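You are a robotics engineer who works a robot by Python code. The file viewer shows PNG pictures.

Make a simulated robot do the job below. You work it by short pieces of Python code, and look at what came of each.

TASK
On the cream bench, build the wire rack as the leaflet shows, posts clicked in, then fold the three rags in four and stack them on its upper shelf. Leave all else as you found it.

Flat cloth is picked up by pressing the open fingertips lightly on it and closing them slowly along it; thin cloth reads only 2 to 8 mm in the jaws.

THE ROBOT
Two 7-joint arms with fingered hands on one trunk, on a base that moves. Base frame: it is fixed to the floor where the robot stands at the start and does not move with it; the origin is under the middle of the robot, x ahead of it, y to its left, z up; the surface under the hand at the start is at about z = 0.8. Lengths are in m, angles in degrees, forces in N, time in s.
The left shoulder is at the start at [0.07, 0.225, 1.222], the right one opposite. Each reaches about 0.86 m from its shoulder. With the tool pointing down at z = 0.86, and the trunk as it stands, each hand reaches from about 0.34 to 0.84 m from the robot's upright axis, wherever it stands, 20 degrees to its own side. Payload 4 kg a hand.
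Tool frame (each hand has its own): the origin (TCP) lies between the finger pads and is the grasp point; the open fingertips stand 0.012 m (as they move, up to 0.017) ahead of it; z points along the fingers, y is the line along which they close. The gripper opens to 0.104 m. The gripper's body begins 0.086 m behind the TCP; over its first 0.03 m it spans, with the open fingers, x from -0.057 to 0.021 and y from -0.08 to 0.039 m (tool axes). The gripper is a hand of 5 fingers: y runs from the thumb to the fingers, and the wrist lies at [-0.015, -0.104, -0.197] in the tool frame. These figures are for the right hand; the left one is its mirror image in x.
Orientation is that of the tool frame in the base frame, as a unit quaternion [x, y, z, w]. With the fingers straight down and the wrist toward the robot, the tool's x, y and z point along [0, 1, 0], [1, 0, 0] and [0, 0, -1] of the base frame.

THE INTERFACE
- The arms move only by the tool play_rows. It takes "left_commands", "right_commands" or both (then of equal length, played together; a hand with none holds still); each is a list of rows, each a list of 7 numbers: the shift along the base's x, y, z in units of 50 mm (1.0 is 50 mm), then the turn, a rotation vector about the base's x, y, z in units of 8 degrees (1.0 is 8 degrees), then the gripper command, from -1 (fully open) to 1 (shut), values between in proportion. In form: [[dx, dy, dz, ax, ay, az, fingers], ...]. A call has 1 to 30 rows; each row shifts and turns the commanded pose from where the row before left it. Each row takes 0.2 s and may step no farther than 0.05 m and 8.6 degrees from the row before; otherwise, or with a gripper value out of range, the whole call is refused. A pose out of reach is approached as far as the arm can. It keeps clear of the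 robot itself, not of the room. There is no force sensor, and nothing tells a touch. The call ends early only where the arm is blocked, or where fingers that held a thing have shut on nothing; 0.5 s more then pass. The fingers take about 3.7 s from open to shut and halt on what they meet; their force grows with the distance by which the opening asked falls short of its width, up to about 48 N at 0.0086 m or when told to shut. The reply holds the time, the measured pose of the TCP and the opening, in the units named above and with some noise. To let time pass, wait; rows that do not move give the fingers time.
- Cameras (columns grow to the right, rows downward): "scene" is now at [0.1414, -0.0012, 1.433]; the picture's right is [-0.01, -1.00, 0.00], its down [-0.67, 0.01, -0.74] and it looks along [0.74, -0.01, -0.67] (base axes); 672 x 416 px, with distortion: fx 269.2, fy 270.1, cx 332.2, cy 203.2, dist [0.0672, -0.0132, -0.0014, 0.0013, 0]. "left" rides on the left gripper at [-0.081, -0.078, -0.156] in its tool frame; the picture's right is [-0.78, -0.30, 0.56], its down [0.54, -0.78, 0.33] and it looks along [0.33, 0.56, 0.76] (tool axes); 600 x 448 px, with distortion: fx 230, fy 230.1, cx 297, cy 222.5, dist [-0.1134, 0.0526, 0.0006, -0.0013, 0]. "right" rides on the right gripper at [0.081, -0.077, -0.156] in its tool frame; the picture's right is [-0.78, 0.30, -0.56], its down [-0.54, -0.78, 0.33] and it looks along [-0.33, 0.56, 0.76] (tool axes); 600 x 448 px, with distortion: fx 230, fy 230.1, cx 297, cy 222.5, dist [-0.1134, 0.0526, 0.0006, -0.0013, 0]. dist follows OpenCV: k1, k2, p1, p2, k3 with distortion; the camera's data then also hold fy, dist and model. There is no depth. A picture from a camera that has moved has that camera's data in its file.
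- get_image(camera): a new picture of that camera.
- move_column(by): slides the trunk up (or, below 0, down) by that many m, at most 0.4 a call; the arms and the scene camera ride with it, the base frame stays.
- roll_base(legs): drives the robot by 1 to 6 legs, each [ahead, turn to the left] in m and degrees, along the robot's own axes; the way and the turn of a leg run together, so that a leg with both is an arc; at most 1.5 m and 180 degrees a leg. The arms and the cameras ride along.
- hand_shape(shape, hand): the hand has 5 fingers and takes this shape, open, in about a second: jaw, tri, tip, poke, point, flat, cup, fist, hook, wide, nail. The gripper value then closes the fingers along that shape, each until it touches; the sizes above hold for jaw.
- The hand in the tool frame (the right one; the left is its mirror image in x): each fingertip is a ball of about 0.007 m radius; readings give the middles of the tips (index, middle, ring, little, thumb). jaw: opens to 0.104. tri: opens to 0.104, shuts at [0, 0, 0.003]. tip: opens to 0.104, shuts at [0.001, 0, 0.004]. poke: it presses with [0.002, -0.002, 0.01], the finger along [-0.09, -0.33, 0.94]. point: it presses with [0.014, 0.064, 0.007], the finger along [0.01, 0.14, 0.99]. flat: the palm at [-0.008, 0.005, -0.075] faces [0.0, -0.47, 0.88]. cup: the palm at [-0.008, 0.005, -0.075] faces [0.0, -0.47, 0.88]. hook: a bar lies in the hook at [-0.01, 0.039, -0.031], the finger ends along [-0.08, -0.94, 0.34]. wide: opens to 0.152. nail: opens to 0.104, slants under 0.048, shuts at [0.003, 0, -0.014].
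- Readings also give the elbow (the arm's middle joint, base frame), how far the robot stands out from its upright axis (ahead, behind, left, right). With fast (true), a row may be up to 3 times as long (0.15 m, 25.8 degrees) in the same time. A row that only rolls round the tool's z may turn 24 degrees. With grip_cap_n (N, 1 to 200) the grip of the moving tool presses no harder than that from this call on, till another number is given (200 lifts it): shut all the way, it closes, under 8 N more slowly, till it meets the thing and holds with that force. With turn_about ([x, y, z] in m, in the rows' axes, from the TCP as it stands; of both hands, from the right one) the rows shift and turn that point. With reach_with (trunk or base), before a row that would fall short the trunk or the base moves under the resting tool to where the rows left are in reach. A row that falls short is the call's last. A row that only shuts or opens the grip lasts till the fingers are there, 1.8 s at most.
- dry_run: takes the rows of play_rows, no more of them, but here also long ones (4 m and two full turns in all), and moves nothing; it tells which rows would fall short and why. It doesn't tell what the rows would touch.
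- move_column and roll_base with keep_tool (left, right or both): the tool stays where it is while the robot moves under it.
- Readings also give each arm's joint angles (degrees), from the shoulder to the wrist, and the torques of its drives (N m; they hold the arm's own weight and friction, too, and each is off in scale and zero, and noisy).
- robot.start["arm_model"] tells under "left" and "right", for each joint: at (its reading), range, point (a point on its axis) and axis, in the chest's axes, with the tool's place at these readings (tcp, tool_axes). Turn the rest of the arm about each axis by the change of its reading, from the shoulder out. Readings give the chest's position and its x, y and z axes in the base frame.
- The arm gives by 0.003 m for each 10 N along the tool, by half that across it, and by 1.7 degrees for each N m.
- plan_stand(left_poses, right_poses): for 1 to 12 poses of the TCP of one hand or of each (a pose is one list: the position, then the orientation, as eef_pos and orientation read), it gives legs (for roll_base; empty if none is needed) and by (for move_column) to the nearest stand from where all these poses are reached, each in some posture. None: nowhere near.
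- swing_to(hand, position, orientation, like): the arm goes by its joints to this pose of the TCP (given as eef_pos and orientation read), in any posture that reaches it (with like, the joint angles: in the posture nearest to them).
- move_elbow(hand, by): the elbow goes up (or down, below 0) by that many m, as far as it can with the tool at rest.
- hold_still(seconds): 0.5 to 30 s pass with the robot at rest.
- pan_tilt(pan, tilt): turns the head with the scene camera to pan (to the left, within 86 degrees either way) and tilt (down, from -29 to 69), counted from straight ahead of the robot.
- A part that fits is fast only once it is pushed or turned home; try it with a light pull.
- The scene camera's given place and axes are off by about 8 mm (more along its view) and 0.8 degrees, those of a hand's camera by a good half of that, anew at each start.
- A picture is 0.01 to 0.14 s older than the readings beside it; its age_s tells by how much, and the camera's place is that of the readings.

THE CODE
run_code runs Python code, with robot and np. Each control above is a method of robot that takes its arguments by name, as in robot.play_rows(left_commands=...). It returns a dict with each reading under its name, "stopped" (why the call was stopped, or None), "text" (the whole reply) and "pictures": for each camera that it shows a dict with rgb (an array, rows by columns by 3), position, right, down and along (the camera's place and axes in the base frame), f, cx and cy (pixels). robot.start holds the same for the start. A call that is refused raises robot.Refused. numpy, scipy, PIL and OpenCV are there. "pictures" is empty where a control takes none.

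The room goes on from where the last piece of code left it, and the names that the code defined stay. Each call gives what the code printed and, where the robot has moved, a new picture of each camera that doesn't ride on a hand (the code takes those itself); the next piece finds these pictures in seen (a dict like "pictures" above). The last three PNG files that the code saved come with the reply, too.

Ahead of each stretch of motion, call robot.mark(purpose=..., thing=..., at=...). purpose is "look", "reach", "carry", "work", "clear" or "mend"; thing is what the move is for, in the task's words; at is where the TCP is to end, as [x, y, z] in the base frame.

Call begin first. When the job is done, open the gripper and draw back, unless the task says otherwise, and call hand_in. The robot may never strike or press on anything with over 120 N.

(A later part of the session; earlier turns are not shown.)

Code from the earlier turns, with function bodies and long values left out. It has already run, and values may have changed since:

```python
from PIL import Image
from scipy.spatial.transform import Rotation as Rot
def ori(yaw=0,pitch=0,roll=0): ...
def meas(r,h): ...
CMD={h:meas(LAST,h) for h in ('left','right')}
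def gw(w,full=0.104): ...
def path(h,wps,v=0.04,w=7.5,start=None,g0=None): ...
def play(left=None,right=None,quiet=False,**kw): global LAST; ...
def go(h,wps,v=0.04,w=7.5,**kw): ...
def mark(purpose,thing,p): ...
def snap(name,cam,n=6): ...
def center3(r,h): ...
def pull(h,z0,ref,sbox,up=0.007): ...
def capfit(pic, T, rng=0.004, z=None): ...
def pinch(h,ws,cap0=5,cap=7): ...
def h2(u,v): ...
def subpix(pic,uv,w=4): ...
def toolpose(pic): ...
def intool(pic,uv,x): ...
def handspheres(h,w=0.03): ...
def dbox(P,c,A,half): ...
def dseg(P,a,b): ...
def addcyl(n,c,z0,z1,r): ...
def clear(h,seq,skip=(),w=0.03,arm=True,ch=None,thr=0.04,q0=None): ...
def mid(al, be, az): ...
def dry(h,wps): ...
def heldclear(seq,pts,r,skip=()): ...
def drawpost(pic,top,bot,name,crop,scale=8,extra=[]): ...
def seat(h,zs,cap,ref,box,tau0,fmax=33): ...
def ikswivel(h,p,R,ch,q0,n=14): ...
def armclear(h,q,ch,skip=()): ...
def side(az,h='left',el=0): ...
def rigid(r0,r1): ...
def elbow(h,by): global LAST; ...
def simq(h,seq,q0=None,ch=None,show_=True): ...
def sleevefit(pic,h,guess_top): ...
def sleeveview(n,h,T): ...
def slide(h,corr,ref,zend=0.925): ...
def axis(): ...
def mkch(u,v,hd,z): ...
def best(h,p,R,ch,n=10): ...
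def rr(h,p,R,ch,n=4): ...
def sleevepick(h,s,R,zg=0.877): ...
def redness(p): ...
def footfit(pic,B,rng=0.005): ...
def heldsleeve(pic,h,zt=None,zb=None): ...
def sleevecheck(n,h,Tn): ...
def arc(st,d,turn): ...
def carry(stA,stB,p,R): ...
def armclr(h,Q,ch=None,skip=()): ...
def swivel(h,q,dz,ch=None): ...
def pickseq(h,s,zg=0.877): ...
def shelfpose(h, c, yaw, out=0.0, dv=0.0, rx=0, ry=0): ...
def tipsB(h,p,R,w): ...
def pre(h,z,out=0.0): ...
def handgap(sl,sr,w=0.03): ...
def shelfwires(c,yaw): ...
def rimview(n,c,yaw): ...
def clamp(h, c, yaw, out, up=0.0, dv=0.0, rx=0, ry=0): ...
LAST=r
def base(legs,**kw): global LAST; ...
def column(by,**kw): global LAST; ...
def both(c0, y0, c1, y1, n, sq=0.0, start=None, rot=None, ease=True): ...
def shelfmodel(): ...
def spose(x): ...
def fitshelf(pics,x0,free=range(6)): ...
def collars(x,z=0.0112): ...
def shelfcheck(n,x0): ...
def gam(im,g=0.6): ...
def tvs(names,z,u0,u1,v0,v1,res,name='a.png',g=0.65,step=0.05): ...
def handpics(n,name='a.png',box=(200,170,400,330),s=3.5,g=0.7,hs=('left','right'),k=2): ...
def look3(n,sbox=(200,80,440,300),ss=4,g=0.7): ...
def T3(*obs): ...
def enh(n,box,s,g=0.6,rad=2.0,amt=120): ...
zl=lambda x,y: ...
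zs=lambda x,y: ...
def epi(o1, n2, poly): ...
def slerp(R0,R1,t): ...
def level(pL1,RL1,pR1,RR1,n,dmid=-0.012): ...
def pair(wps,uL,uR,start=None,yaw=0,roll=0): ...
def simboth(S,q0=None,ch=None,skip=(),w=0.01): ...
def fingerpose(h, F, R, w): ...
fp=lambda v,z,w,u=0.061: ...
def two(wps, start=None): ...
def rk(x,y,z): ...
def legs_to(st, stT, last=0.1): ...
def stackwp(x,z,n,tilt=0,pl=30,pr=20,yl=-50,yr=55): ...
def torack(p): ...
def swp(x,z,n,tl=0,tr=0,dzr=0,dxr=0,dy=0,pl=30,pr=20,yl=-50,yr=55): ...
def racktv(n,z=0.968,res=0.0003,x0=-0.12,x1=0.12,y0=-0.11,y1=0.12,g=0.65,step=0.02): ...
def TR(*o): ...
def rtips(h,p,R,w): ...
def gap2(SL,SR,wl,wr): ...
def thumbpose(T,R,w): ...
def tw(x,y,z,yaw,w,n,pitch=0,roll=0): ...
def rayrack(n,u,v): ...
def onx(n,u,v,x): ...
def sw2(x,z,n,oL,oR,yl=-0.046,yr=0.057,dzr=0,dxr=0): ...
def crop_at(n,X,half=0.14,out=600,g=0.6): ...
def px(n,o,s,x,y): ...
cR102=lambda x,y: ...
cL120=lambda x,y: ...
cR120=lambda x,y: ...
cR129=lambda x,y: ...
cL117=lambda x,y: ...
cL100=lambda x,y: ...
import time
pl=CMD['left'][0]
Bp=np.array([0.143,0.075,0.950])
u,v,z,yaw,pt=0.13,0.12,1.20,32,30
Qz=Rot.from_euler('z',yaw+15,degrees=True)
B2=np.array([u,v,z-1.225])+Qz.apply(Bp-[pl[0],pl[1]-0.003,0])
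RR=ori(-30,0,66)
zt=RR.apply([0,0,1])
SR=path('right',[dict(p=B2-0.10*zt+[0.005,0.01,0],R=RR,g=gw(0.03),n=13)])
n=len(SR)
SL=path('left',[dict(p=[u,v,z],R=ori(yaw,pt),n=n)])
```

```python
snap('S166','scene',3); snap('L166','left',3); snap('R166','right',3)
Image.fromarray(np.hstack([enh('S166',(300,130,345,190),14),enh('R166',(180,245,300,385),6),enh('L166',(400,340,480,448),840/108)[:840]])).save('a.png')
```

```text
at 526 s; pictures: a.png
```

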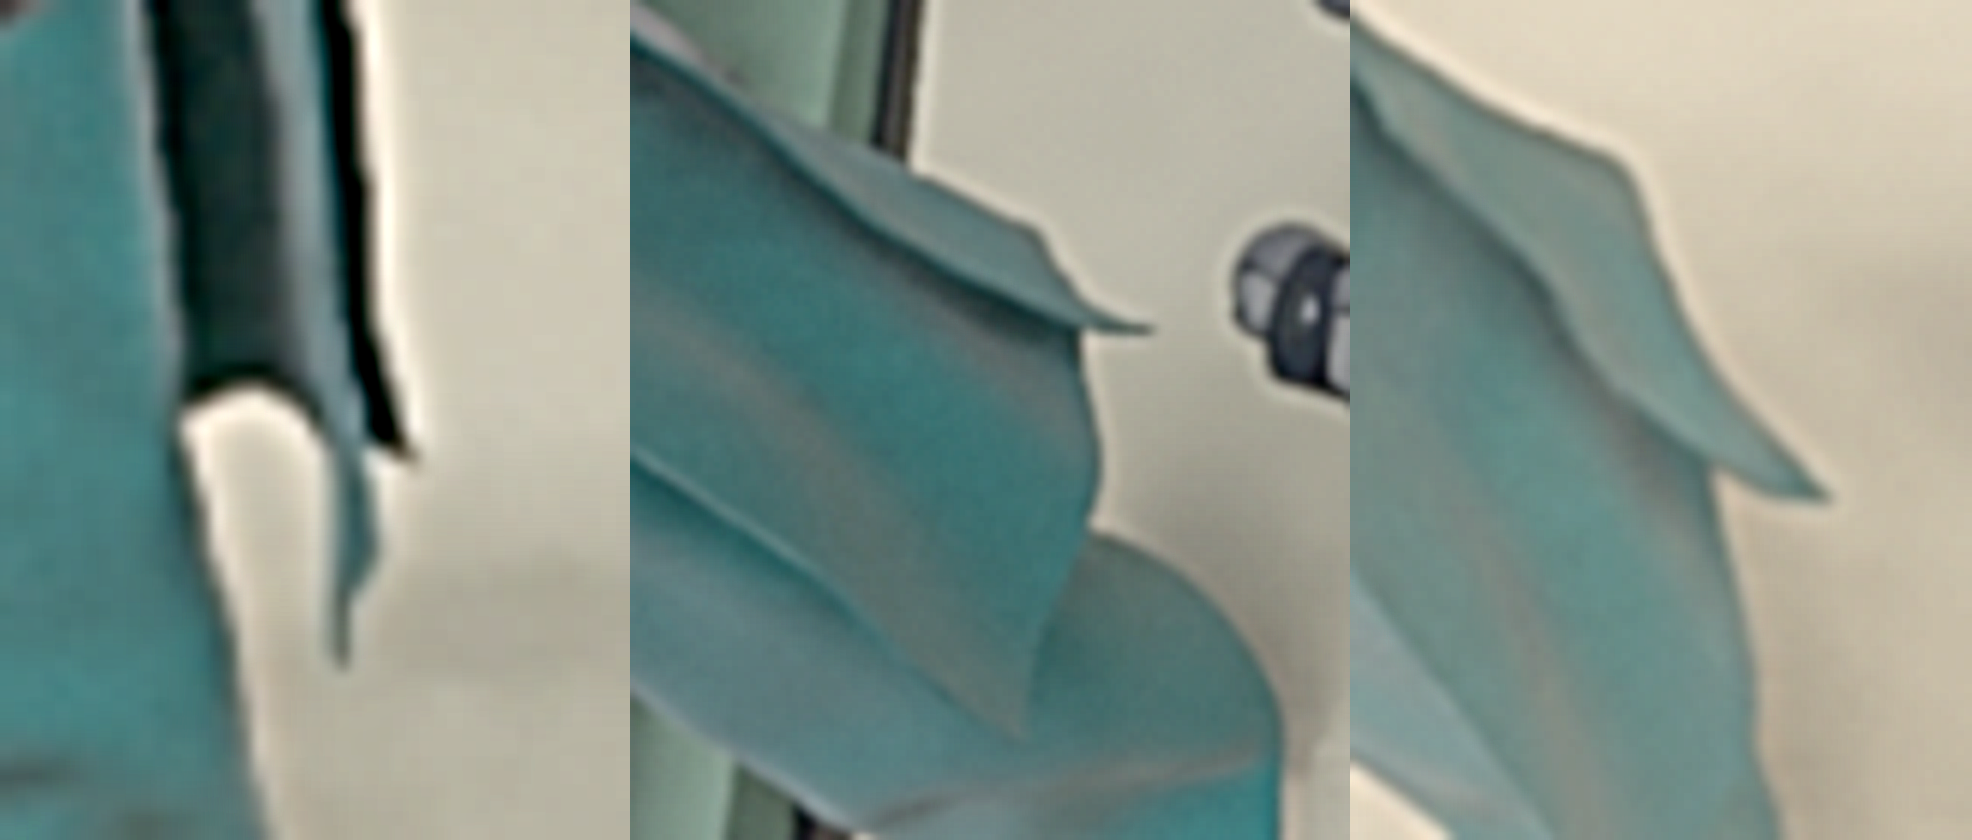

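```python
s_=lambda x,y:('S166',300+x/14-0.5,130+y/14-0.5); r_=lambda x,y:('R166',180+(x-630)/6-0.5,245+y/6-0.5); l_=lambda x,y:('L166',400+(x-1350)/7.778-0.5,340+y/7.778-0.5)
print('B',T3(s_(418,462),r_(1157,328),l_(1833,498)))
print('bend',T3(r_(1035,230),l_(1622,160)))
print('D',T3(s_(343,670),r_(1025,738)))
def pl_(f,pts): return [f(*p)[1:] for p in pts]
hemR=pl_(r_,[(1157,328),(1090,325),(1000,295),(860,220),(760,120)]); hemS=pl_(s_,[(418,462),(390,380),(372,300),(368,180),(355,0)])
for p in ((1760,490),(1705,455),(1615,385),(1545,285)): print('hem',epi(l_(*p),'R166',hemR))
for p in ((1090,325),(1000,295),(860,220)): print('hemS',epi(r_(*p),'S166',hemS))
botR=pl_(r_,[(1157,328),(1090,305),(1060,270),(1035,230)])
for p in ((1770,430),(1700,360),(1660,270)): print('bottom',epi(l_(*p),'R166',botR))
frS=pl_(s_,[(343,670),(355,590),(380,540),(368,460),(330,430),(300,400),(250,380),(190,410)])
for p in ((1060,600),(1100,480),(1090,390),(1080,335)): print('front edge',epi(r_(*p),'S166',frS))
print(tipsB('right',*CMD['right'],0.03).round(3))
```

```text
B (array([0.1714, 0.1215, 0.9103]), [[0.3, 0.6], [-0.8, -1.0], [-0.6, -0.4]])
bend (array([0.1345, 0.1671, 0.8983]), [[0.2, -0.2], [-0.2, 0.1]])
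D (array([0.1559, 0.0494, 0.9296]), [[0.1, 0.3], [-0.7, -0.8]])
hem (array([0.1672, 0.1155, 0.9273]), np.float64(0.1))
hem (array([0.1636, 0.1153, 0.9389]), np.float64(0.0))
hem (array([0.1601, 0.1151, 0.9654]), np.float64(0.3))
hem (array([0.1504, 0.1249, 0.9688]), np.float64(0.0))
hemS (array([0.1691, 0.1141, 0.927 ]), np.float64(0.2))
hemS (array([0.165 , 0.1124, 0.9469]), np.float64(0.0))
hemS (array([0.162 , 0.1124, 0.9773]), np.float64(0.0))
bottom (array([0.1625, 0.1284, 0.9061]), np.float64(0.0))
bottom (array([0.152 , 0.1362, 0.9039]), np.float64(1.5))
bottom (array([0.1375, 0.1536, 0.8833]), np.float64(0.0))
front edge (array([0.1567, 0.0712, 0.9208]), np.float64(0.0))
front edge (array([0.1601, 0.0931, 0.913 ]), np.float64(0.0))
front edge (array([0.1612, 0.1088, 0.9168]), np.float64(0.0))
front edge (array([0.158 , 0.1223, 0.915 ]), np.float64(0.0))
[[0.246 0.117 0.97 ]
 [0.252 0.114 0.954]
 [0.262 0.109 0.941]
 [0.227 0.076 0.964]]
at 526 s; pictures: none, as the robot has not moved
```

```python
def thw(T,R,w,n): return dict(p=thumbpose(T,R,w),R=R,g=gw(w),n=n)
RR=ori(-36,0,68)
SR=path('right',[thw([0.185,0.088,0.927],RR,0.03,2),thw([0.162,0.100,0.921],RR,0.03,3)]); simq('right',SR)
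r=play(right=SR); time.sleep(0.7)
snap('S167','scene',2); snap('L167','left',2); snap('R167','right',2)
Image.fromarray(np.hstack([enh('S167',(300,130,345,190),14),enh('R167',(240,205,360,345),6),enh('L167',(400,340,500,448),840/108)[:840]])).save('a.png')
```

```text
q end [ 17.  -7. -15.  73.  -4. -20.  79.] max step 9.0 min margin 16.0 joint 2 err 0.0 elbow [ 0.35 -0.38  0.99]
t 527.0 stopped None
  right p [0.1778 0.1194 0.9216] err mm [ 0.   2.4 -0.5] ypr [-35.8  -0.6  67.9] w 0.0293 q [18.9, -3.7, -19.8, 73.2, -7.9, -20.6, 88.2]
at 528 s; pictures: scene
```

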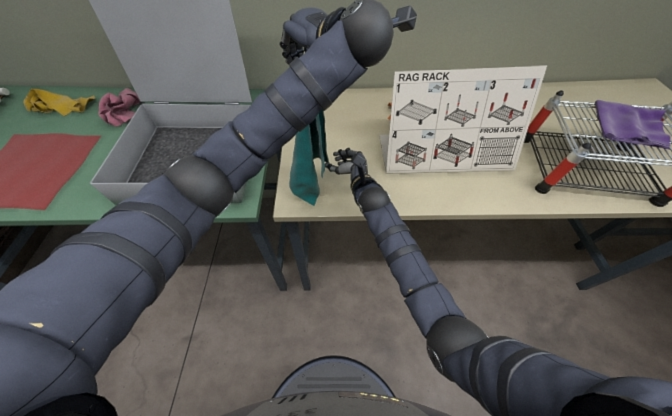

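```python
Image.fromarray(np.hstack([enh('S167',(300,130,345,190),14),enh('R167',(240,205,360,345),6),enh('L167',(400,340,500,448),840/108)[:840]])).save('b.png')
print('ok')
```

```text
ok
at 528 s; pictures: none, as the robot has not moved
```

```python
import os
print(os.getcwd(), [(f,os.path.getsize(f)) for f in os.listdir('.') if f.endswith('.png')][:20])
im=np.hstack([enh('S167',(300,130,345,190),14),enh('R167',(240,205,360,345),6)]); print(im.shape)
Image.fromarray(im).save('c.png'); Image.fromarray(enh('L167',(400,340,500,448),7)).save('d.png')
```

```text
/workdir/runs/start0 [('r.png', 712662), ('t.png', 457810), ('a.png', 1107263), ('c.png', 909914), ('s.png', 273421), ('p.png', 636166), ('w.png', 408561), ('v.png', 511198), ('l.png', 597338), ('o.png', 343341), ('b.png', 1107263)]
(840, 1350, 3)
at 528 s; pictures: c.png, d.png
```

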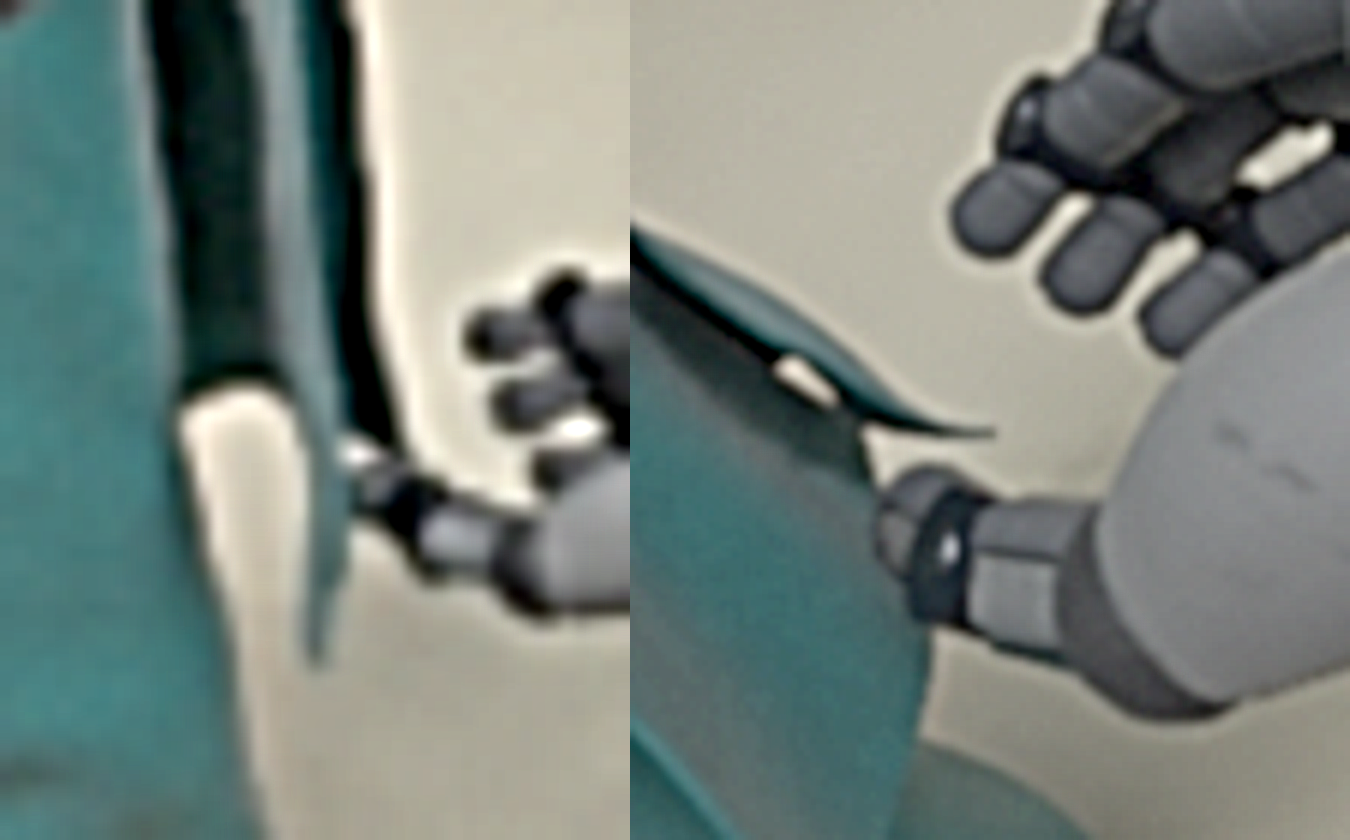

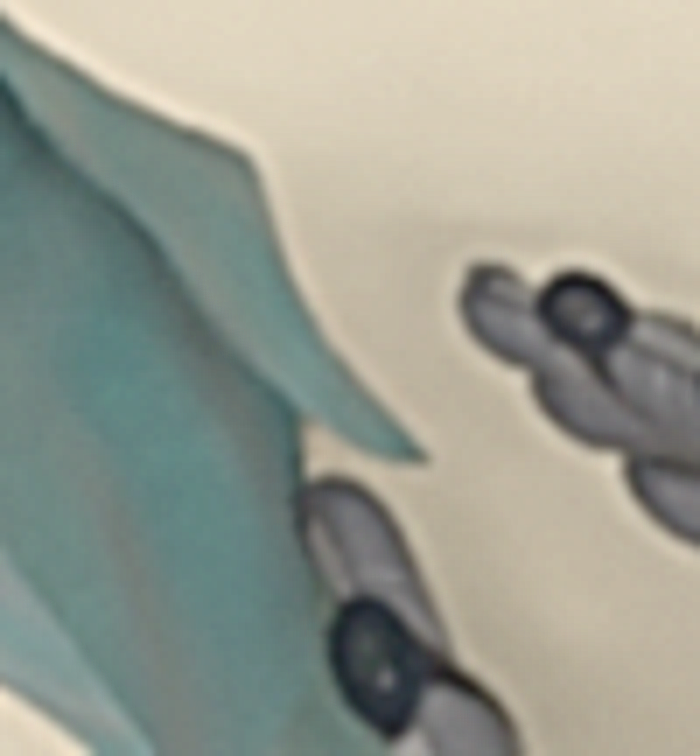

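```python
SR=path('right',[thw([0.153,0.107,0.921],RR,0.03,2),thw([0.145,0.120,0.921],RR,0.022,3)])
r=play(right=SR); time.sleep(0.5)
snap('S168','scene',2); snap('L168','left',2); snap('R168','right',2)
Image.fromarray(np.hstack([enh('R168',(240,205,360,345),6),enh('L168',(400,340,500,448),840/108)[:840]])).save('a.png')
```

```text
t 529.5 stopped None
  right p [0.1589 0.1363 0.9214] err mm [ 0.5  2.5 -0.7] ypr [-35.8  -0.4  67.7] w 0.0213 q [23.6, -3.9, -23.8, 67.0, -15.9, -19.5, 99.6]
at 530 s; pictures: scene, a.png
```

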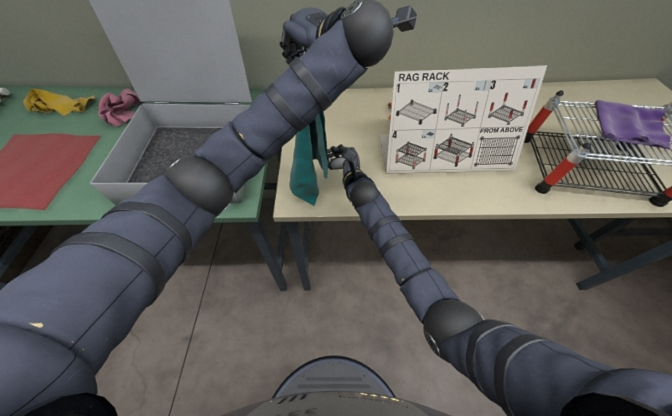

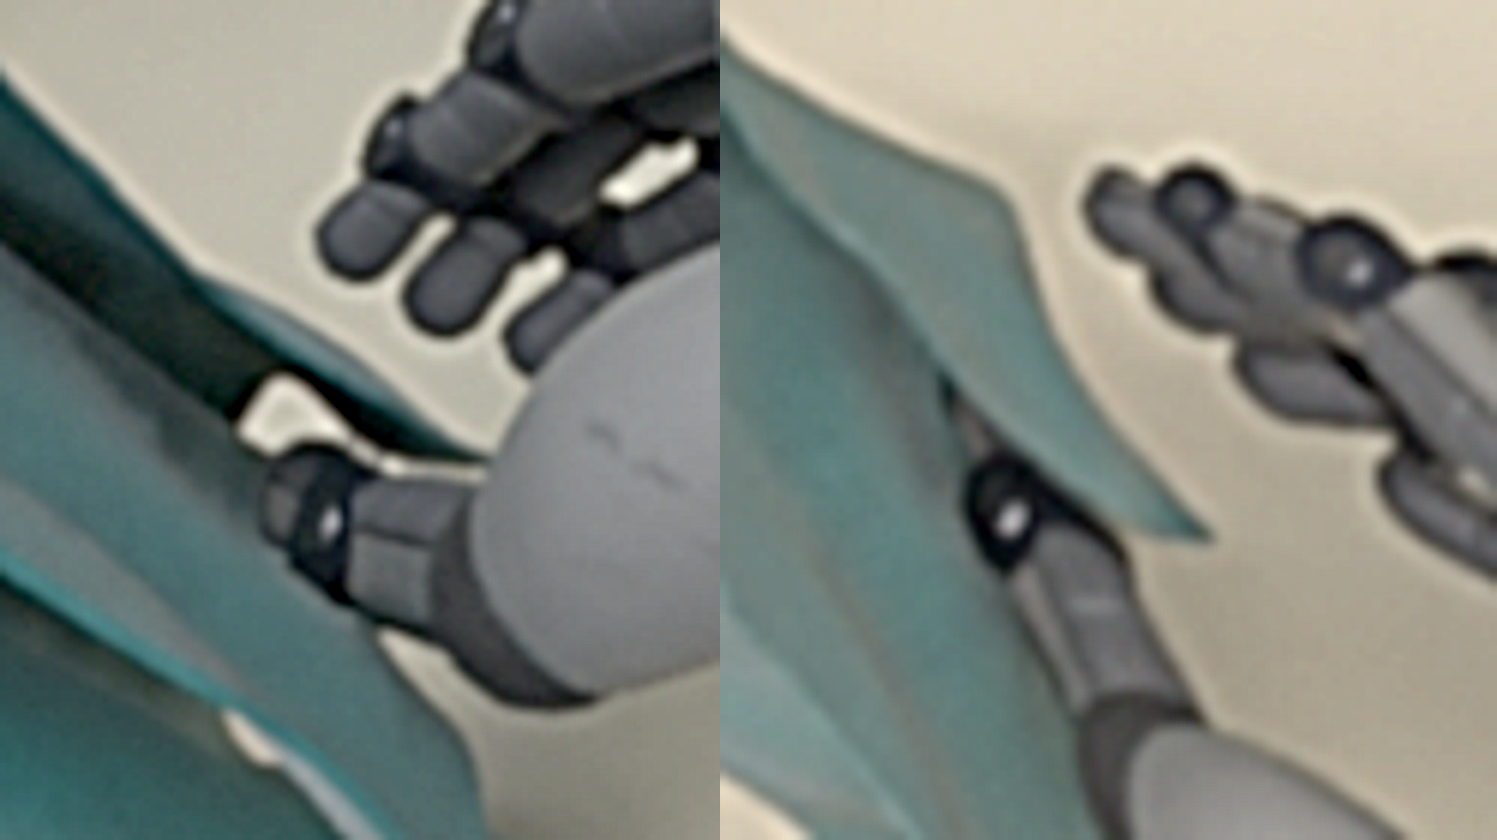

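```python
p,R=CMD['right']
r=go('right',[dict(p=p+[-0.001,-0.003,0],g=gw(0.006),n=3),dict(g=1,gnow=True,n=2)],grip_cap_n=20)
snap('L169','left',2); snap('R169','right',2)
Image.fromarray(np.hstack([enh('R169',(240,205,360,345),6),enh('L169',(400,340,500,448),840/108)[:840]])).save('a.png')
print(np.linalg.norm(meas(LAST,'left')[0]-meas(LAST,'right')[0]))
S=level([0.045,0.06,1.14],ori(-10,15,-8),[0.32,0.06,1.14],ori(10,15,8),14); Q=simboth(S)
```

```text
t 532.6 stopped None
  right p [0.158  0.1332 0.9217] err mm [ 0.6  2.5 -0.4] ypr [-35.8  -0.4  67.7] w 0.0023 q [23.9, -2.0, -27.2, 67.7, -18.9, -20.5, 106.1]
0.2799053054159567
q end [ 46.  26. -28. 108.  32. -83.  31.] max step 6.0 min margin 9.0 joint 6 err 0.0 elbow [-0.19 -0.26  1.1 ]
arm clearance {}
clearance (m,row,sphere of 84): {} q end 
q end [ 64.  44. -56. 107.  45. -67.  47.] max step 6.0 min margin 27.0 joint 2 err 0.0 elbow [ 0.62 -0.27  1.2 ]
arm clearance {}
clearance (m,row,sphere of 84): {} q end 
gap 0.129 14 14
at 533 s; pictures: scene, a.png
```

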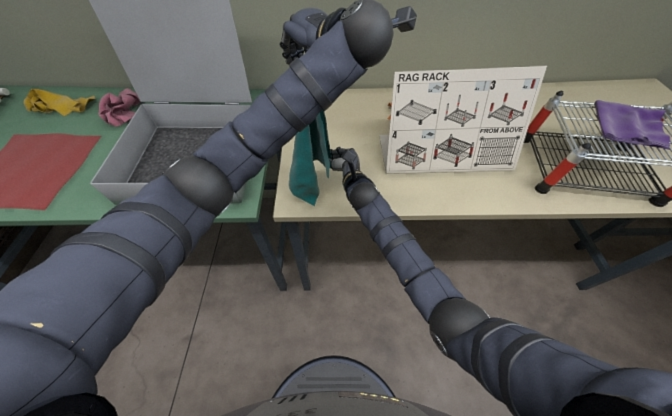

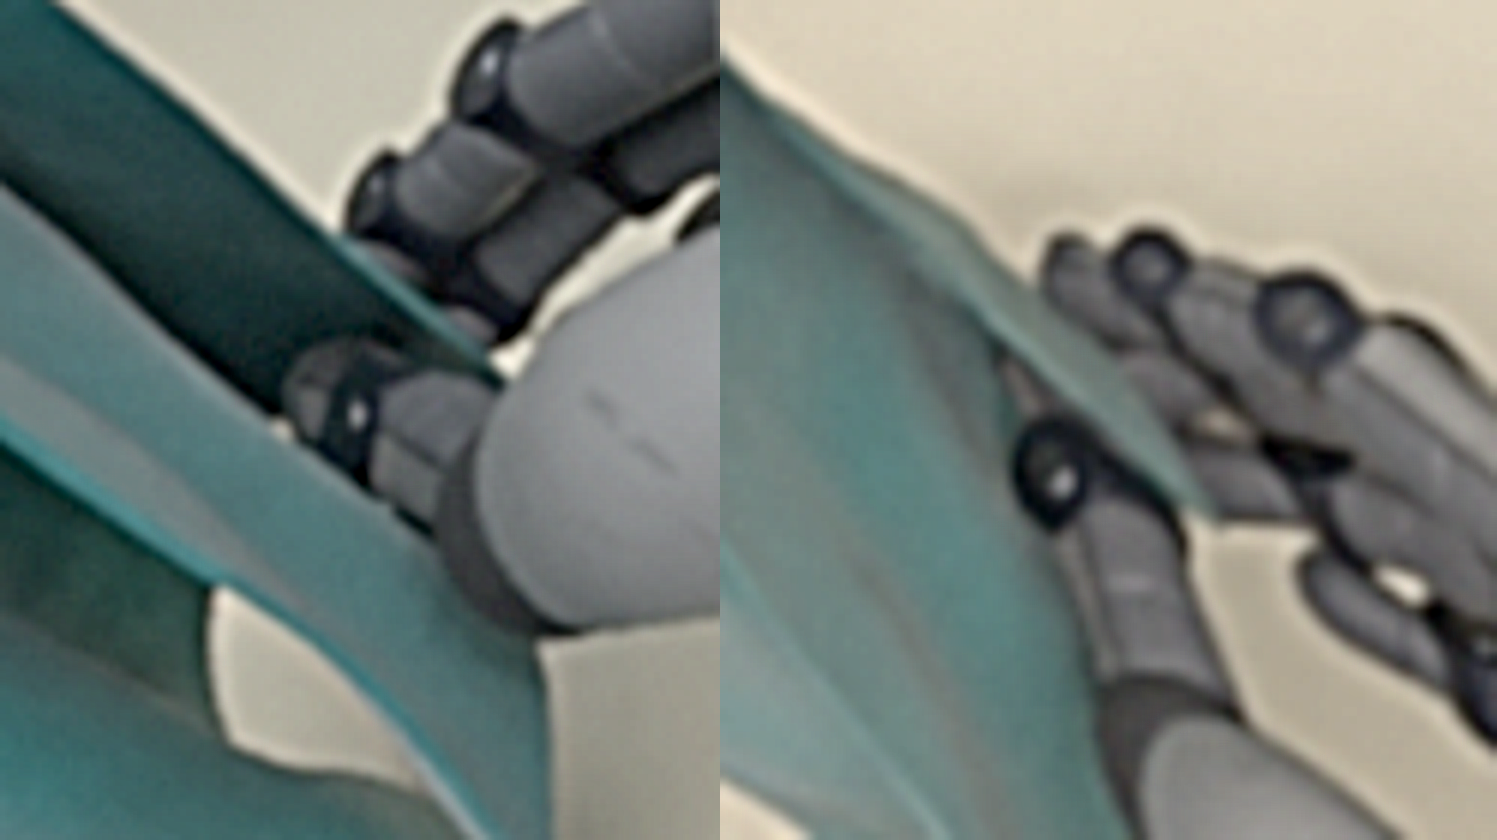

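```python
CMD['right']=(CMD['right'][0]+[0.0003,0.002,0],CMD['right'][1]); CMD['left']=(CMD['left'][0]+[0.0003,0.0012,0],CMD['left'][1])
S=level([0.048,0.05,1.14],ori(-10,15,-8),[0.323,0.05,1.14],ori(10,15,8),14)
mark('work','teal rag',[0.323,0.05,1.14])
r=play(**S); time.sleep(1.5); look3(170,(240,50,440,250),4.5)
```

```text
t 536.1 stopped None
  left p [0.0484 0.0507 1.1398] err mm [ 0.4  0.7 -0.2] ypr [-10.1  14.9  -7.6] w 0.0023 q [46.0, 26.6, -28.9, 110.4, 31.4, -84.5, 32.5]
  right p [0.3226 0.0498 1.1398] err mm [-0.4 -0.2 -0.2] ypr [ 9.7 14.9  8.2] w 0.0019 q [65.0, 45.7, -57.4, 109.5, 45.5, -66.7, 49.6]
at 538 s; pictures: scene, s.png, l.png, r.png
```

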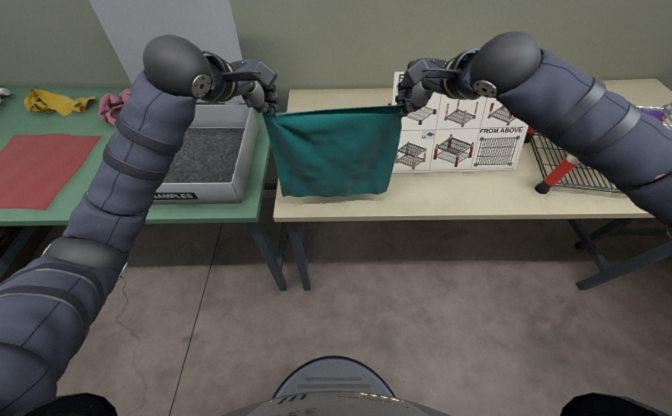

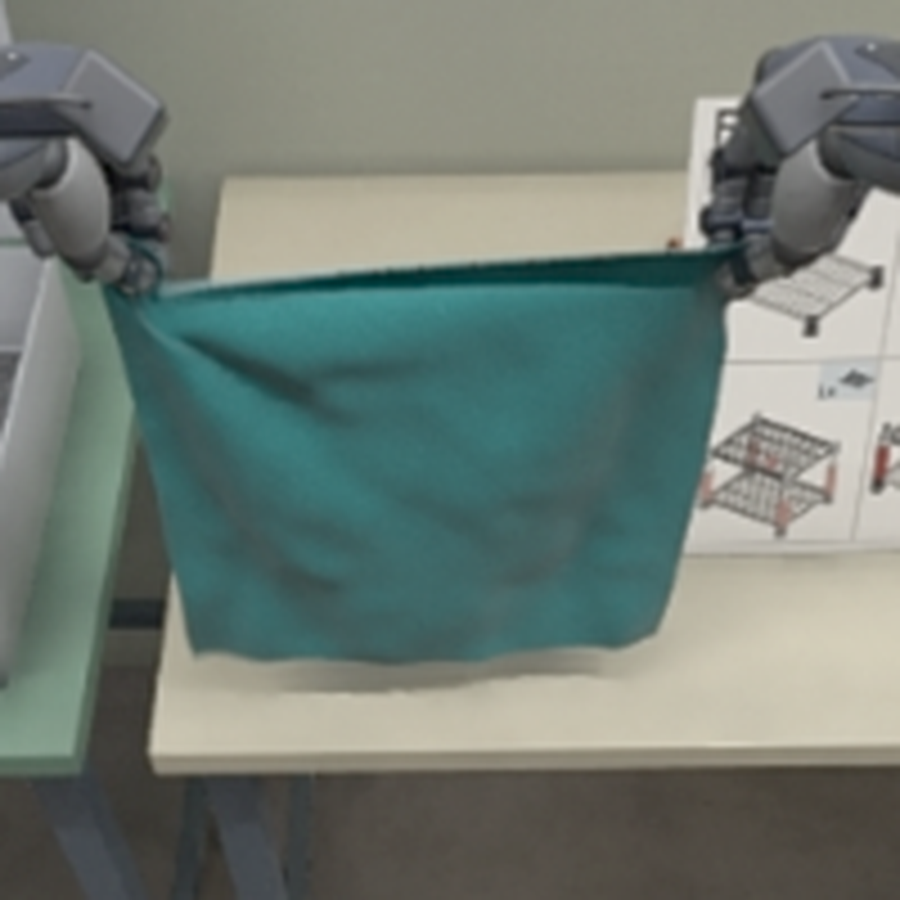

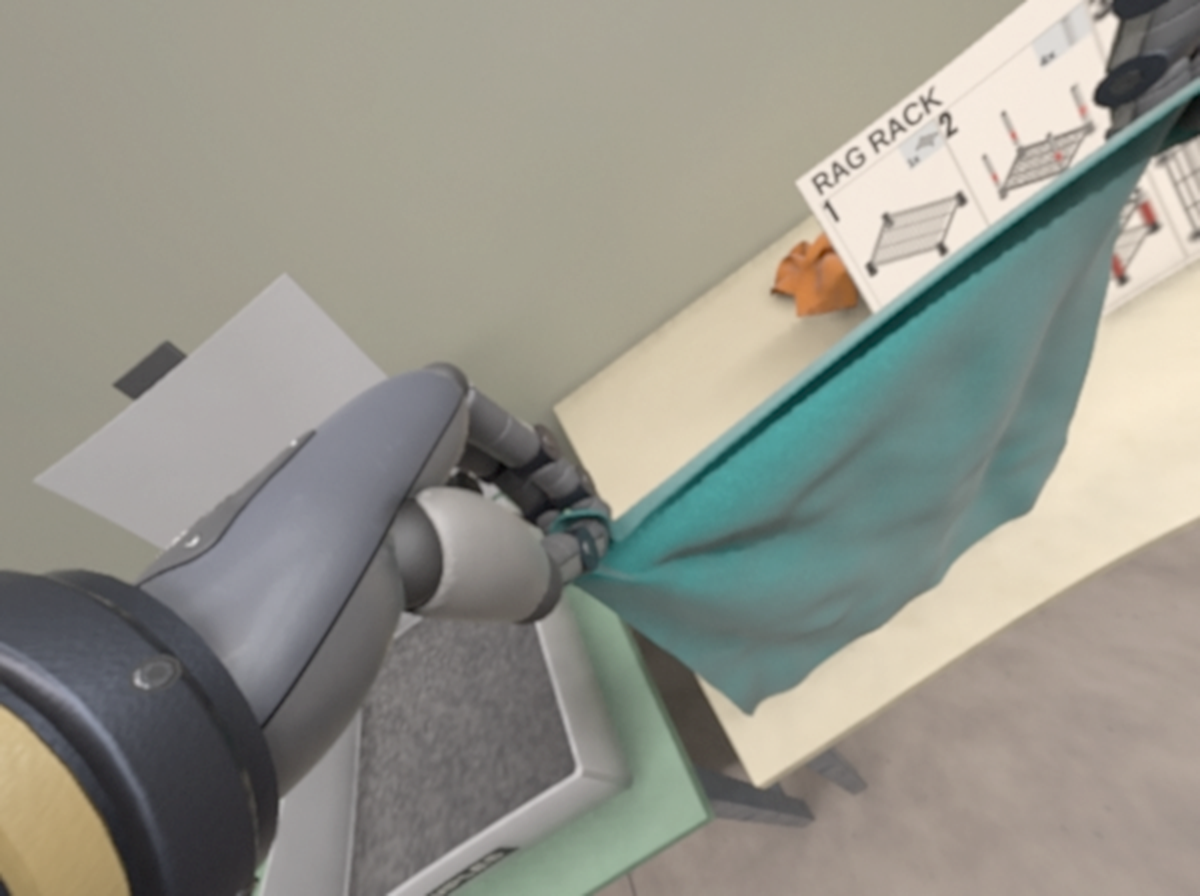

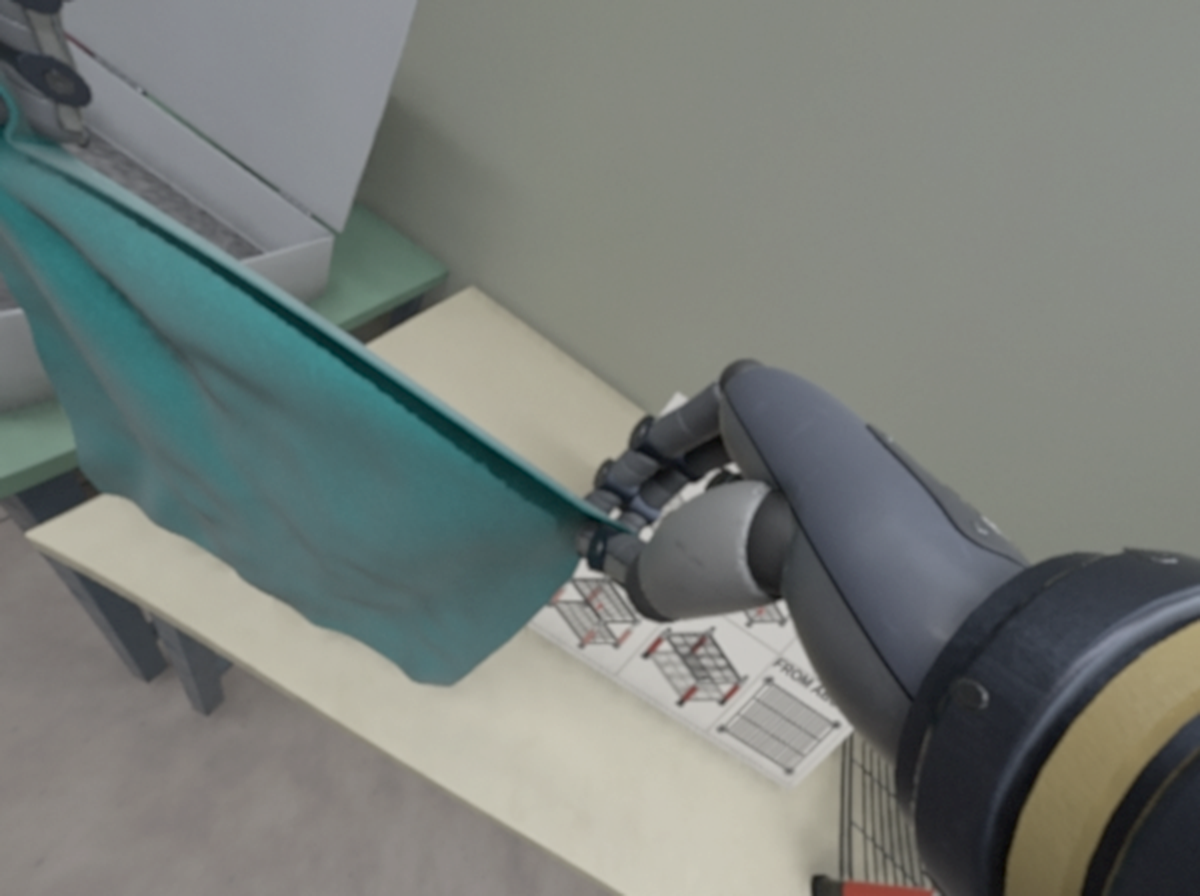

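```python
s_=lambda x,y:('S170',240+x/4.5-0.5,50+y/4.5-0.5)
print('BL',T3(s_(193,657),('L170',376,356.5)))
print('BR',T3(s_(655,633),('L170',515,255.5),('R170',225,342.5)))
polyB=[s_(*p)[1:] for p in ((193,657),(230,652),(270,661),(350,659),(400,664),(480,658),(540,649),(600,649),(655,633))]
for q in ((850,645),(935,585),(985,535)): print('bottom',epi(('L170',q[0]/2,q[1]/2),'S170',polyB))
polyT=[s_(*p)[1:] for p in ((160,293),(300,280),(450,270),(600,259),(740,248))]
for q in ((640,520),(800,395),(1000,235),(1170,110)): print('top',epi(('L170',q[0]/2,q[1]/2),'S170',polyT))
print('TR',T3(s_(742,246),('R170',320,266.5)))
Image.fromarray(np.hstack([enh('L170',(255,230,335,310),10),enh('R170',(265,230,345,310),10)])).save('a.png')
Image.fromarray(np.hstack([enh('S170',(255,90,295,130),20),enh('R170',(0,30,80,110),10)])).save('b.png')
```

```text
BL (array([0.0345, 0.0372, 0.8684]), [[0.2, -0.0], [-0.3, 0.3]])
BR (array([0.3345, 0.0647, 0.8354]), [[-1.4, 3.3], [0.3, -9.6], [-3.9, -0.9]])
bottom (array([0.1306, 0.0416, 0.8579]), np.float64(0.5))
bottom (array([0.2132, 0.0424, 0.8559]), np.float64(0.1))
bottom (array([0.2735, 0.0528, 0.8511]), np.float64(0.1))
top (array([0.0712, 0.0424, 1.1394]), np.float64(1.6))
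top (array([0.1466, 0.0376, 1.1494]), np.float64(0.3))
top (array([0.2348, 0.0369, 1.1555]), np.float64(0.6))
top (array([0.2809, 0.0334, 1.1617]), np.float64(0.4))
TR (array([0.3264, 0.0397, 1.1615]), [[2.6, -0.6], [-6.1, -3.1]])
at 538 s; pictures: a.png, b.png
```

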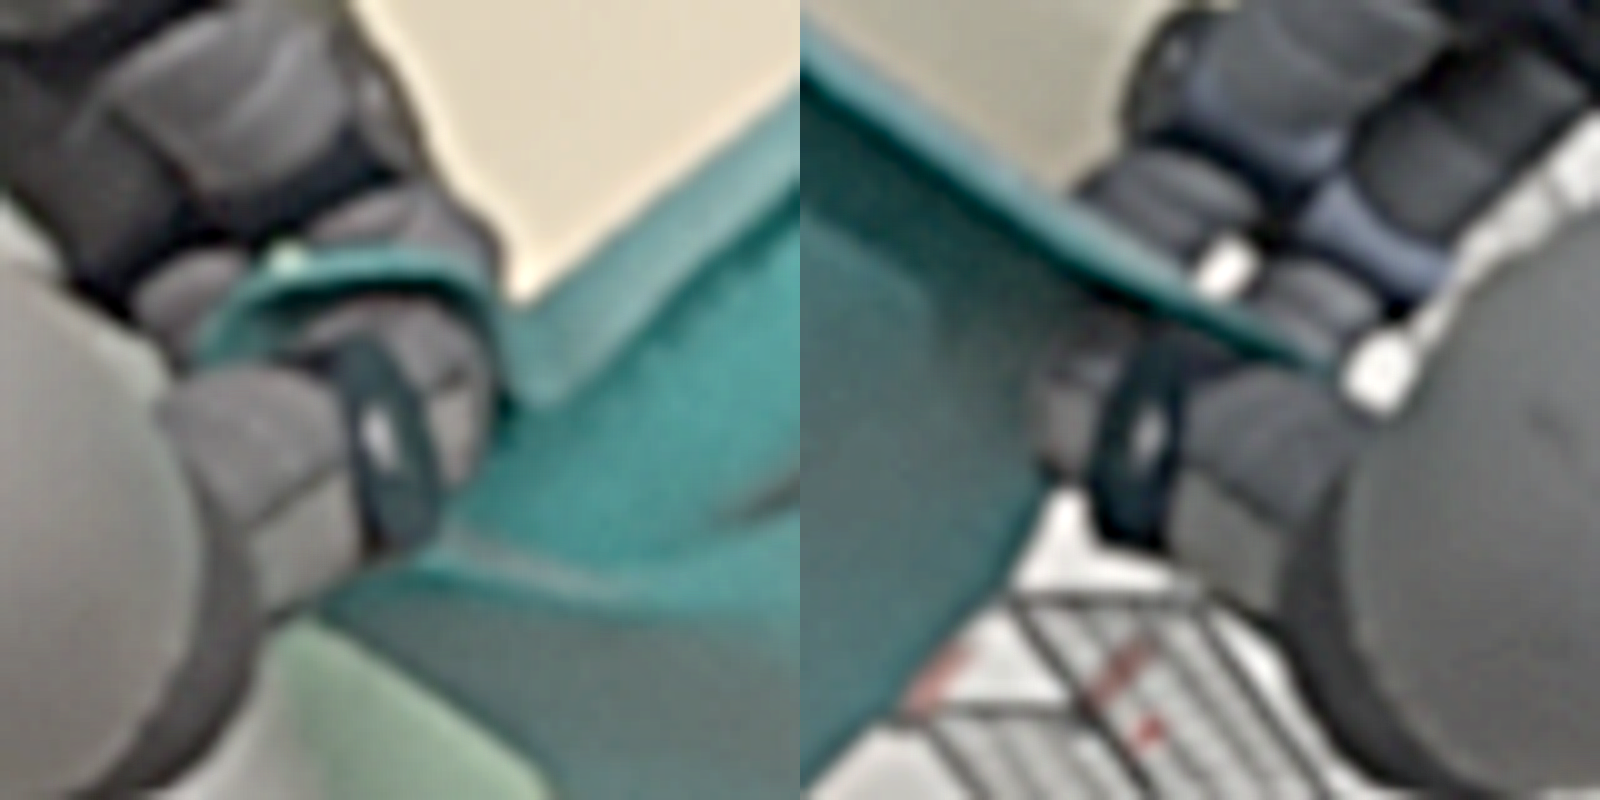

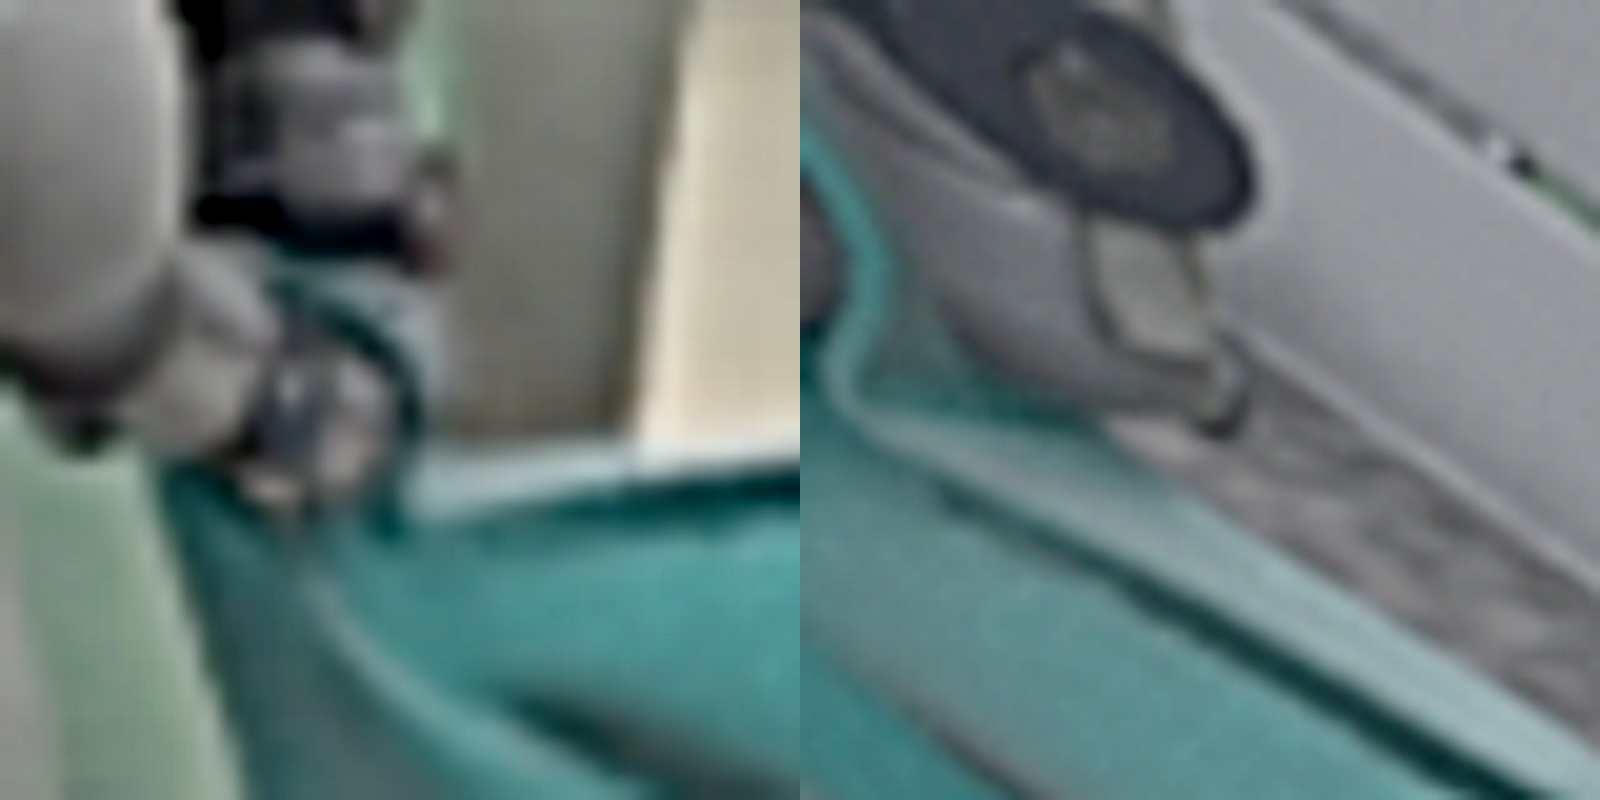

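```python
def pair2(wps,uL,uR,dzl=0,dvl=0,start=None,yaw=8,roll=3):
    out={}
    for h,u,sg in (('left',uL,-1),('right',uR,1)):
        out[h]=path(h,[dict(p=[u,w[0]+((w[4] if len(w)>4 else dvl) if sg<0 else 0),w[1]+((w[5] if len(w)>5 else dzl) if sg<0 else 0)],R=ori(sg*yaw,w[2],sg*roll),n=w[3]) for w in wps],start=None if start is None else start[h][:2])
    return out
uL,uR=0.052,0.328
S=pair2([(-0.035,1.125,15,3),(-0.038,1.066,15,3),(0.06,1.070,15,5)],uL,uR,dzl=-0.014); Q=simboth(S)
r=play(**S); time.sleep(0.5); look3(171,(240,90,440,270),4.5)
```

```text
q end [ 39.  26. -36. 107.  20. -76.  36.] max step 7.0 min margin 15.0 joint 4 err 0.0 elbow [-0.19 -0.28  1.07]
arm clearance {}
clearance (m,row,sphere of 84): {} q end 
q end [ 60.  44. -63. 107.  33. -64.  53.] max step 7.0 min margin 15.0 joint 4 err 0.0 elbow [ 0.62 -0.28  1.18]
arm clearance {}
clearance (m,row,sphere of 84): {} q end 
gap 0.112 11 11
t 541.1 stopped None
  left p [0.0537 0.0608 1.0557] err mm [ 1.7  0.8 -0.3] ypr [-8.1 14.9 -3. ] w 0.0004 q [39.2, 26.2, -35.8, 106.9, 19.6, -76.1, 35.7]
  right p [0.3272 0.0608 1.069 ] err mm [-0.8  0.8 -1. ] ypr [ 7.6 14.8  3.2] w 0.0019 q [60.3, 43.6, -63.3, 106.9, 33.1, -64.4, 54.2]
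at 542 s; pictures: scene, s.png, l.png, r.png
```

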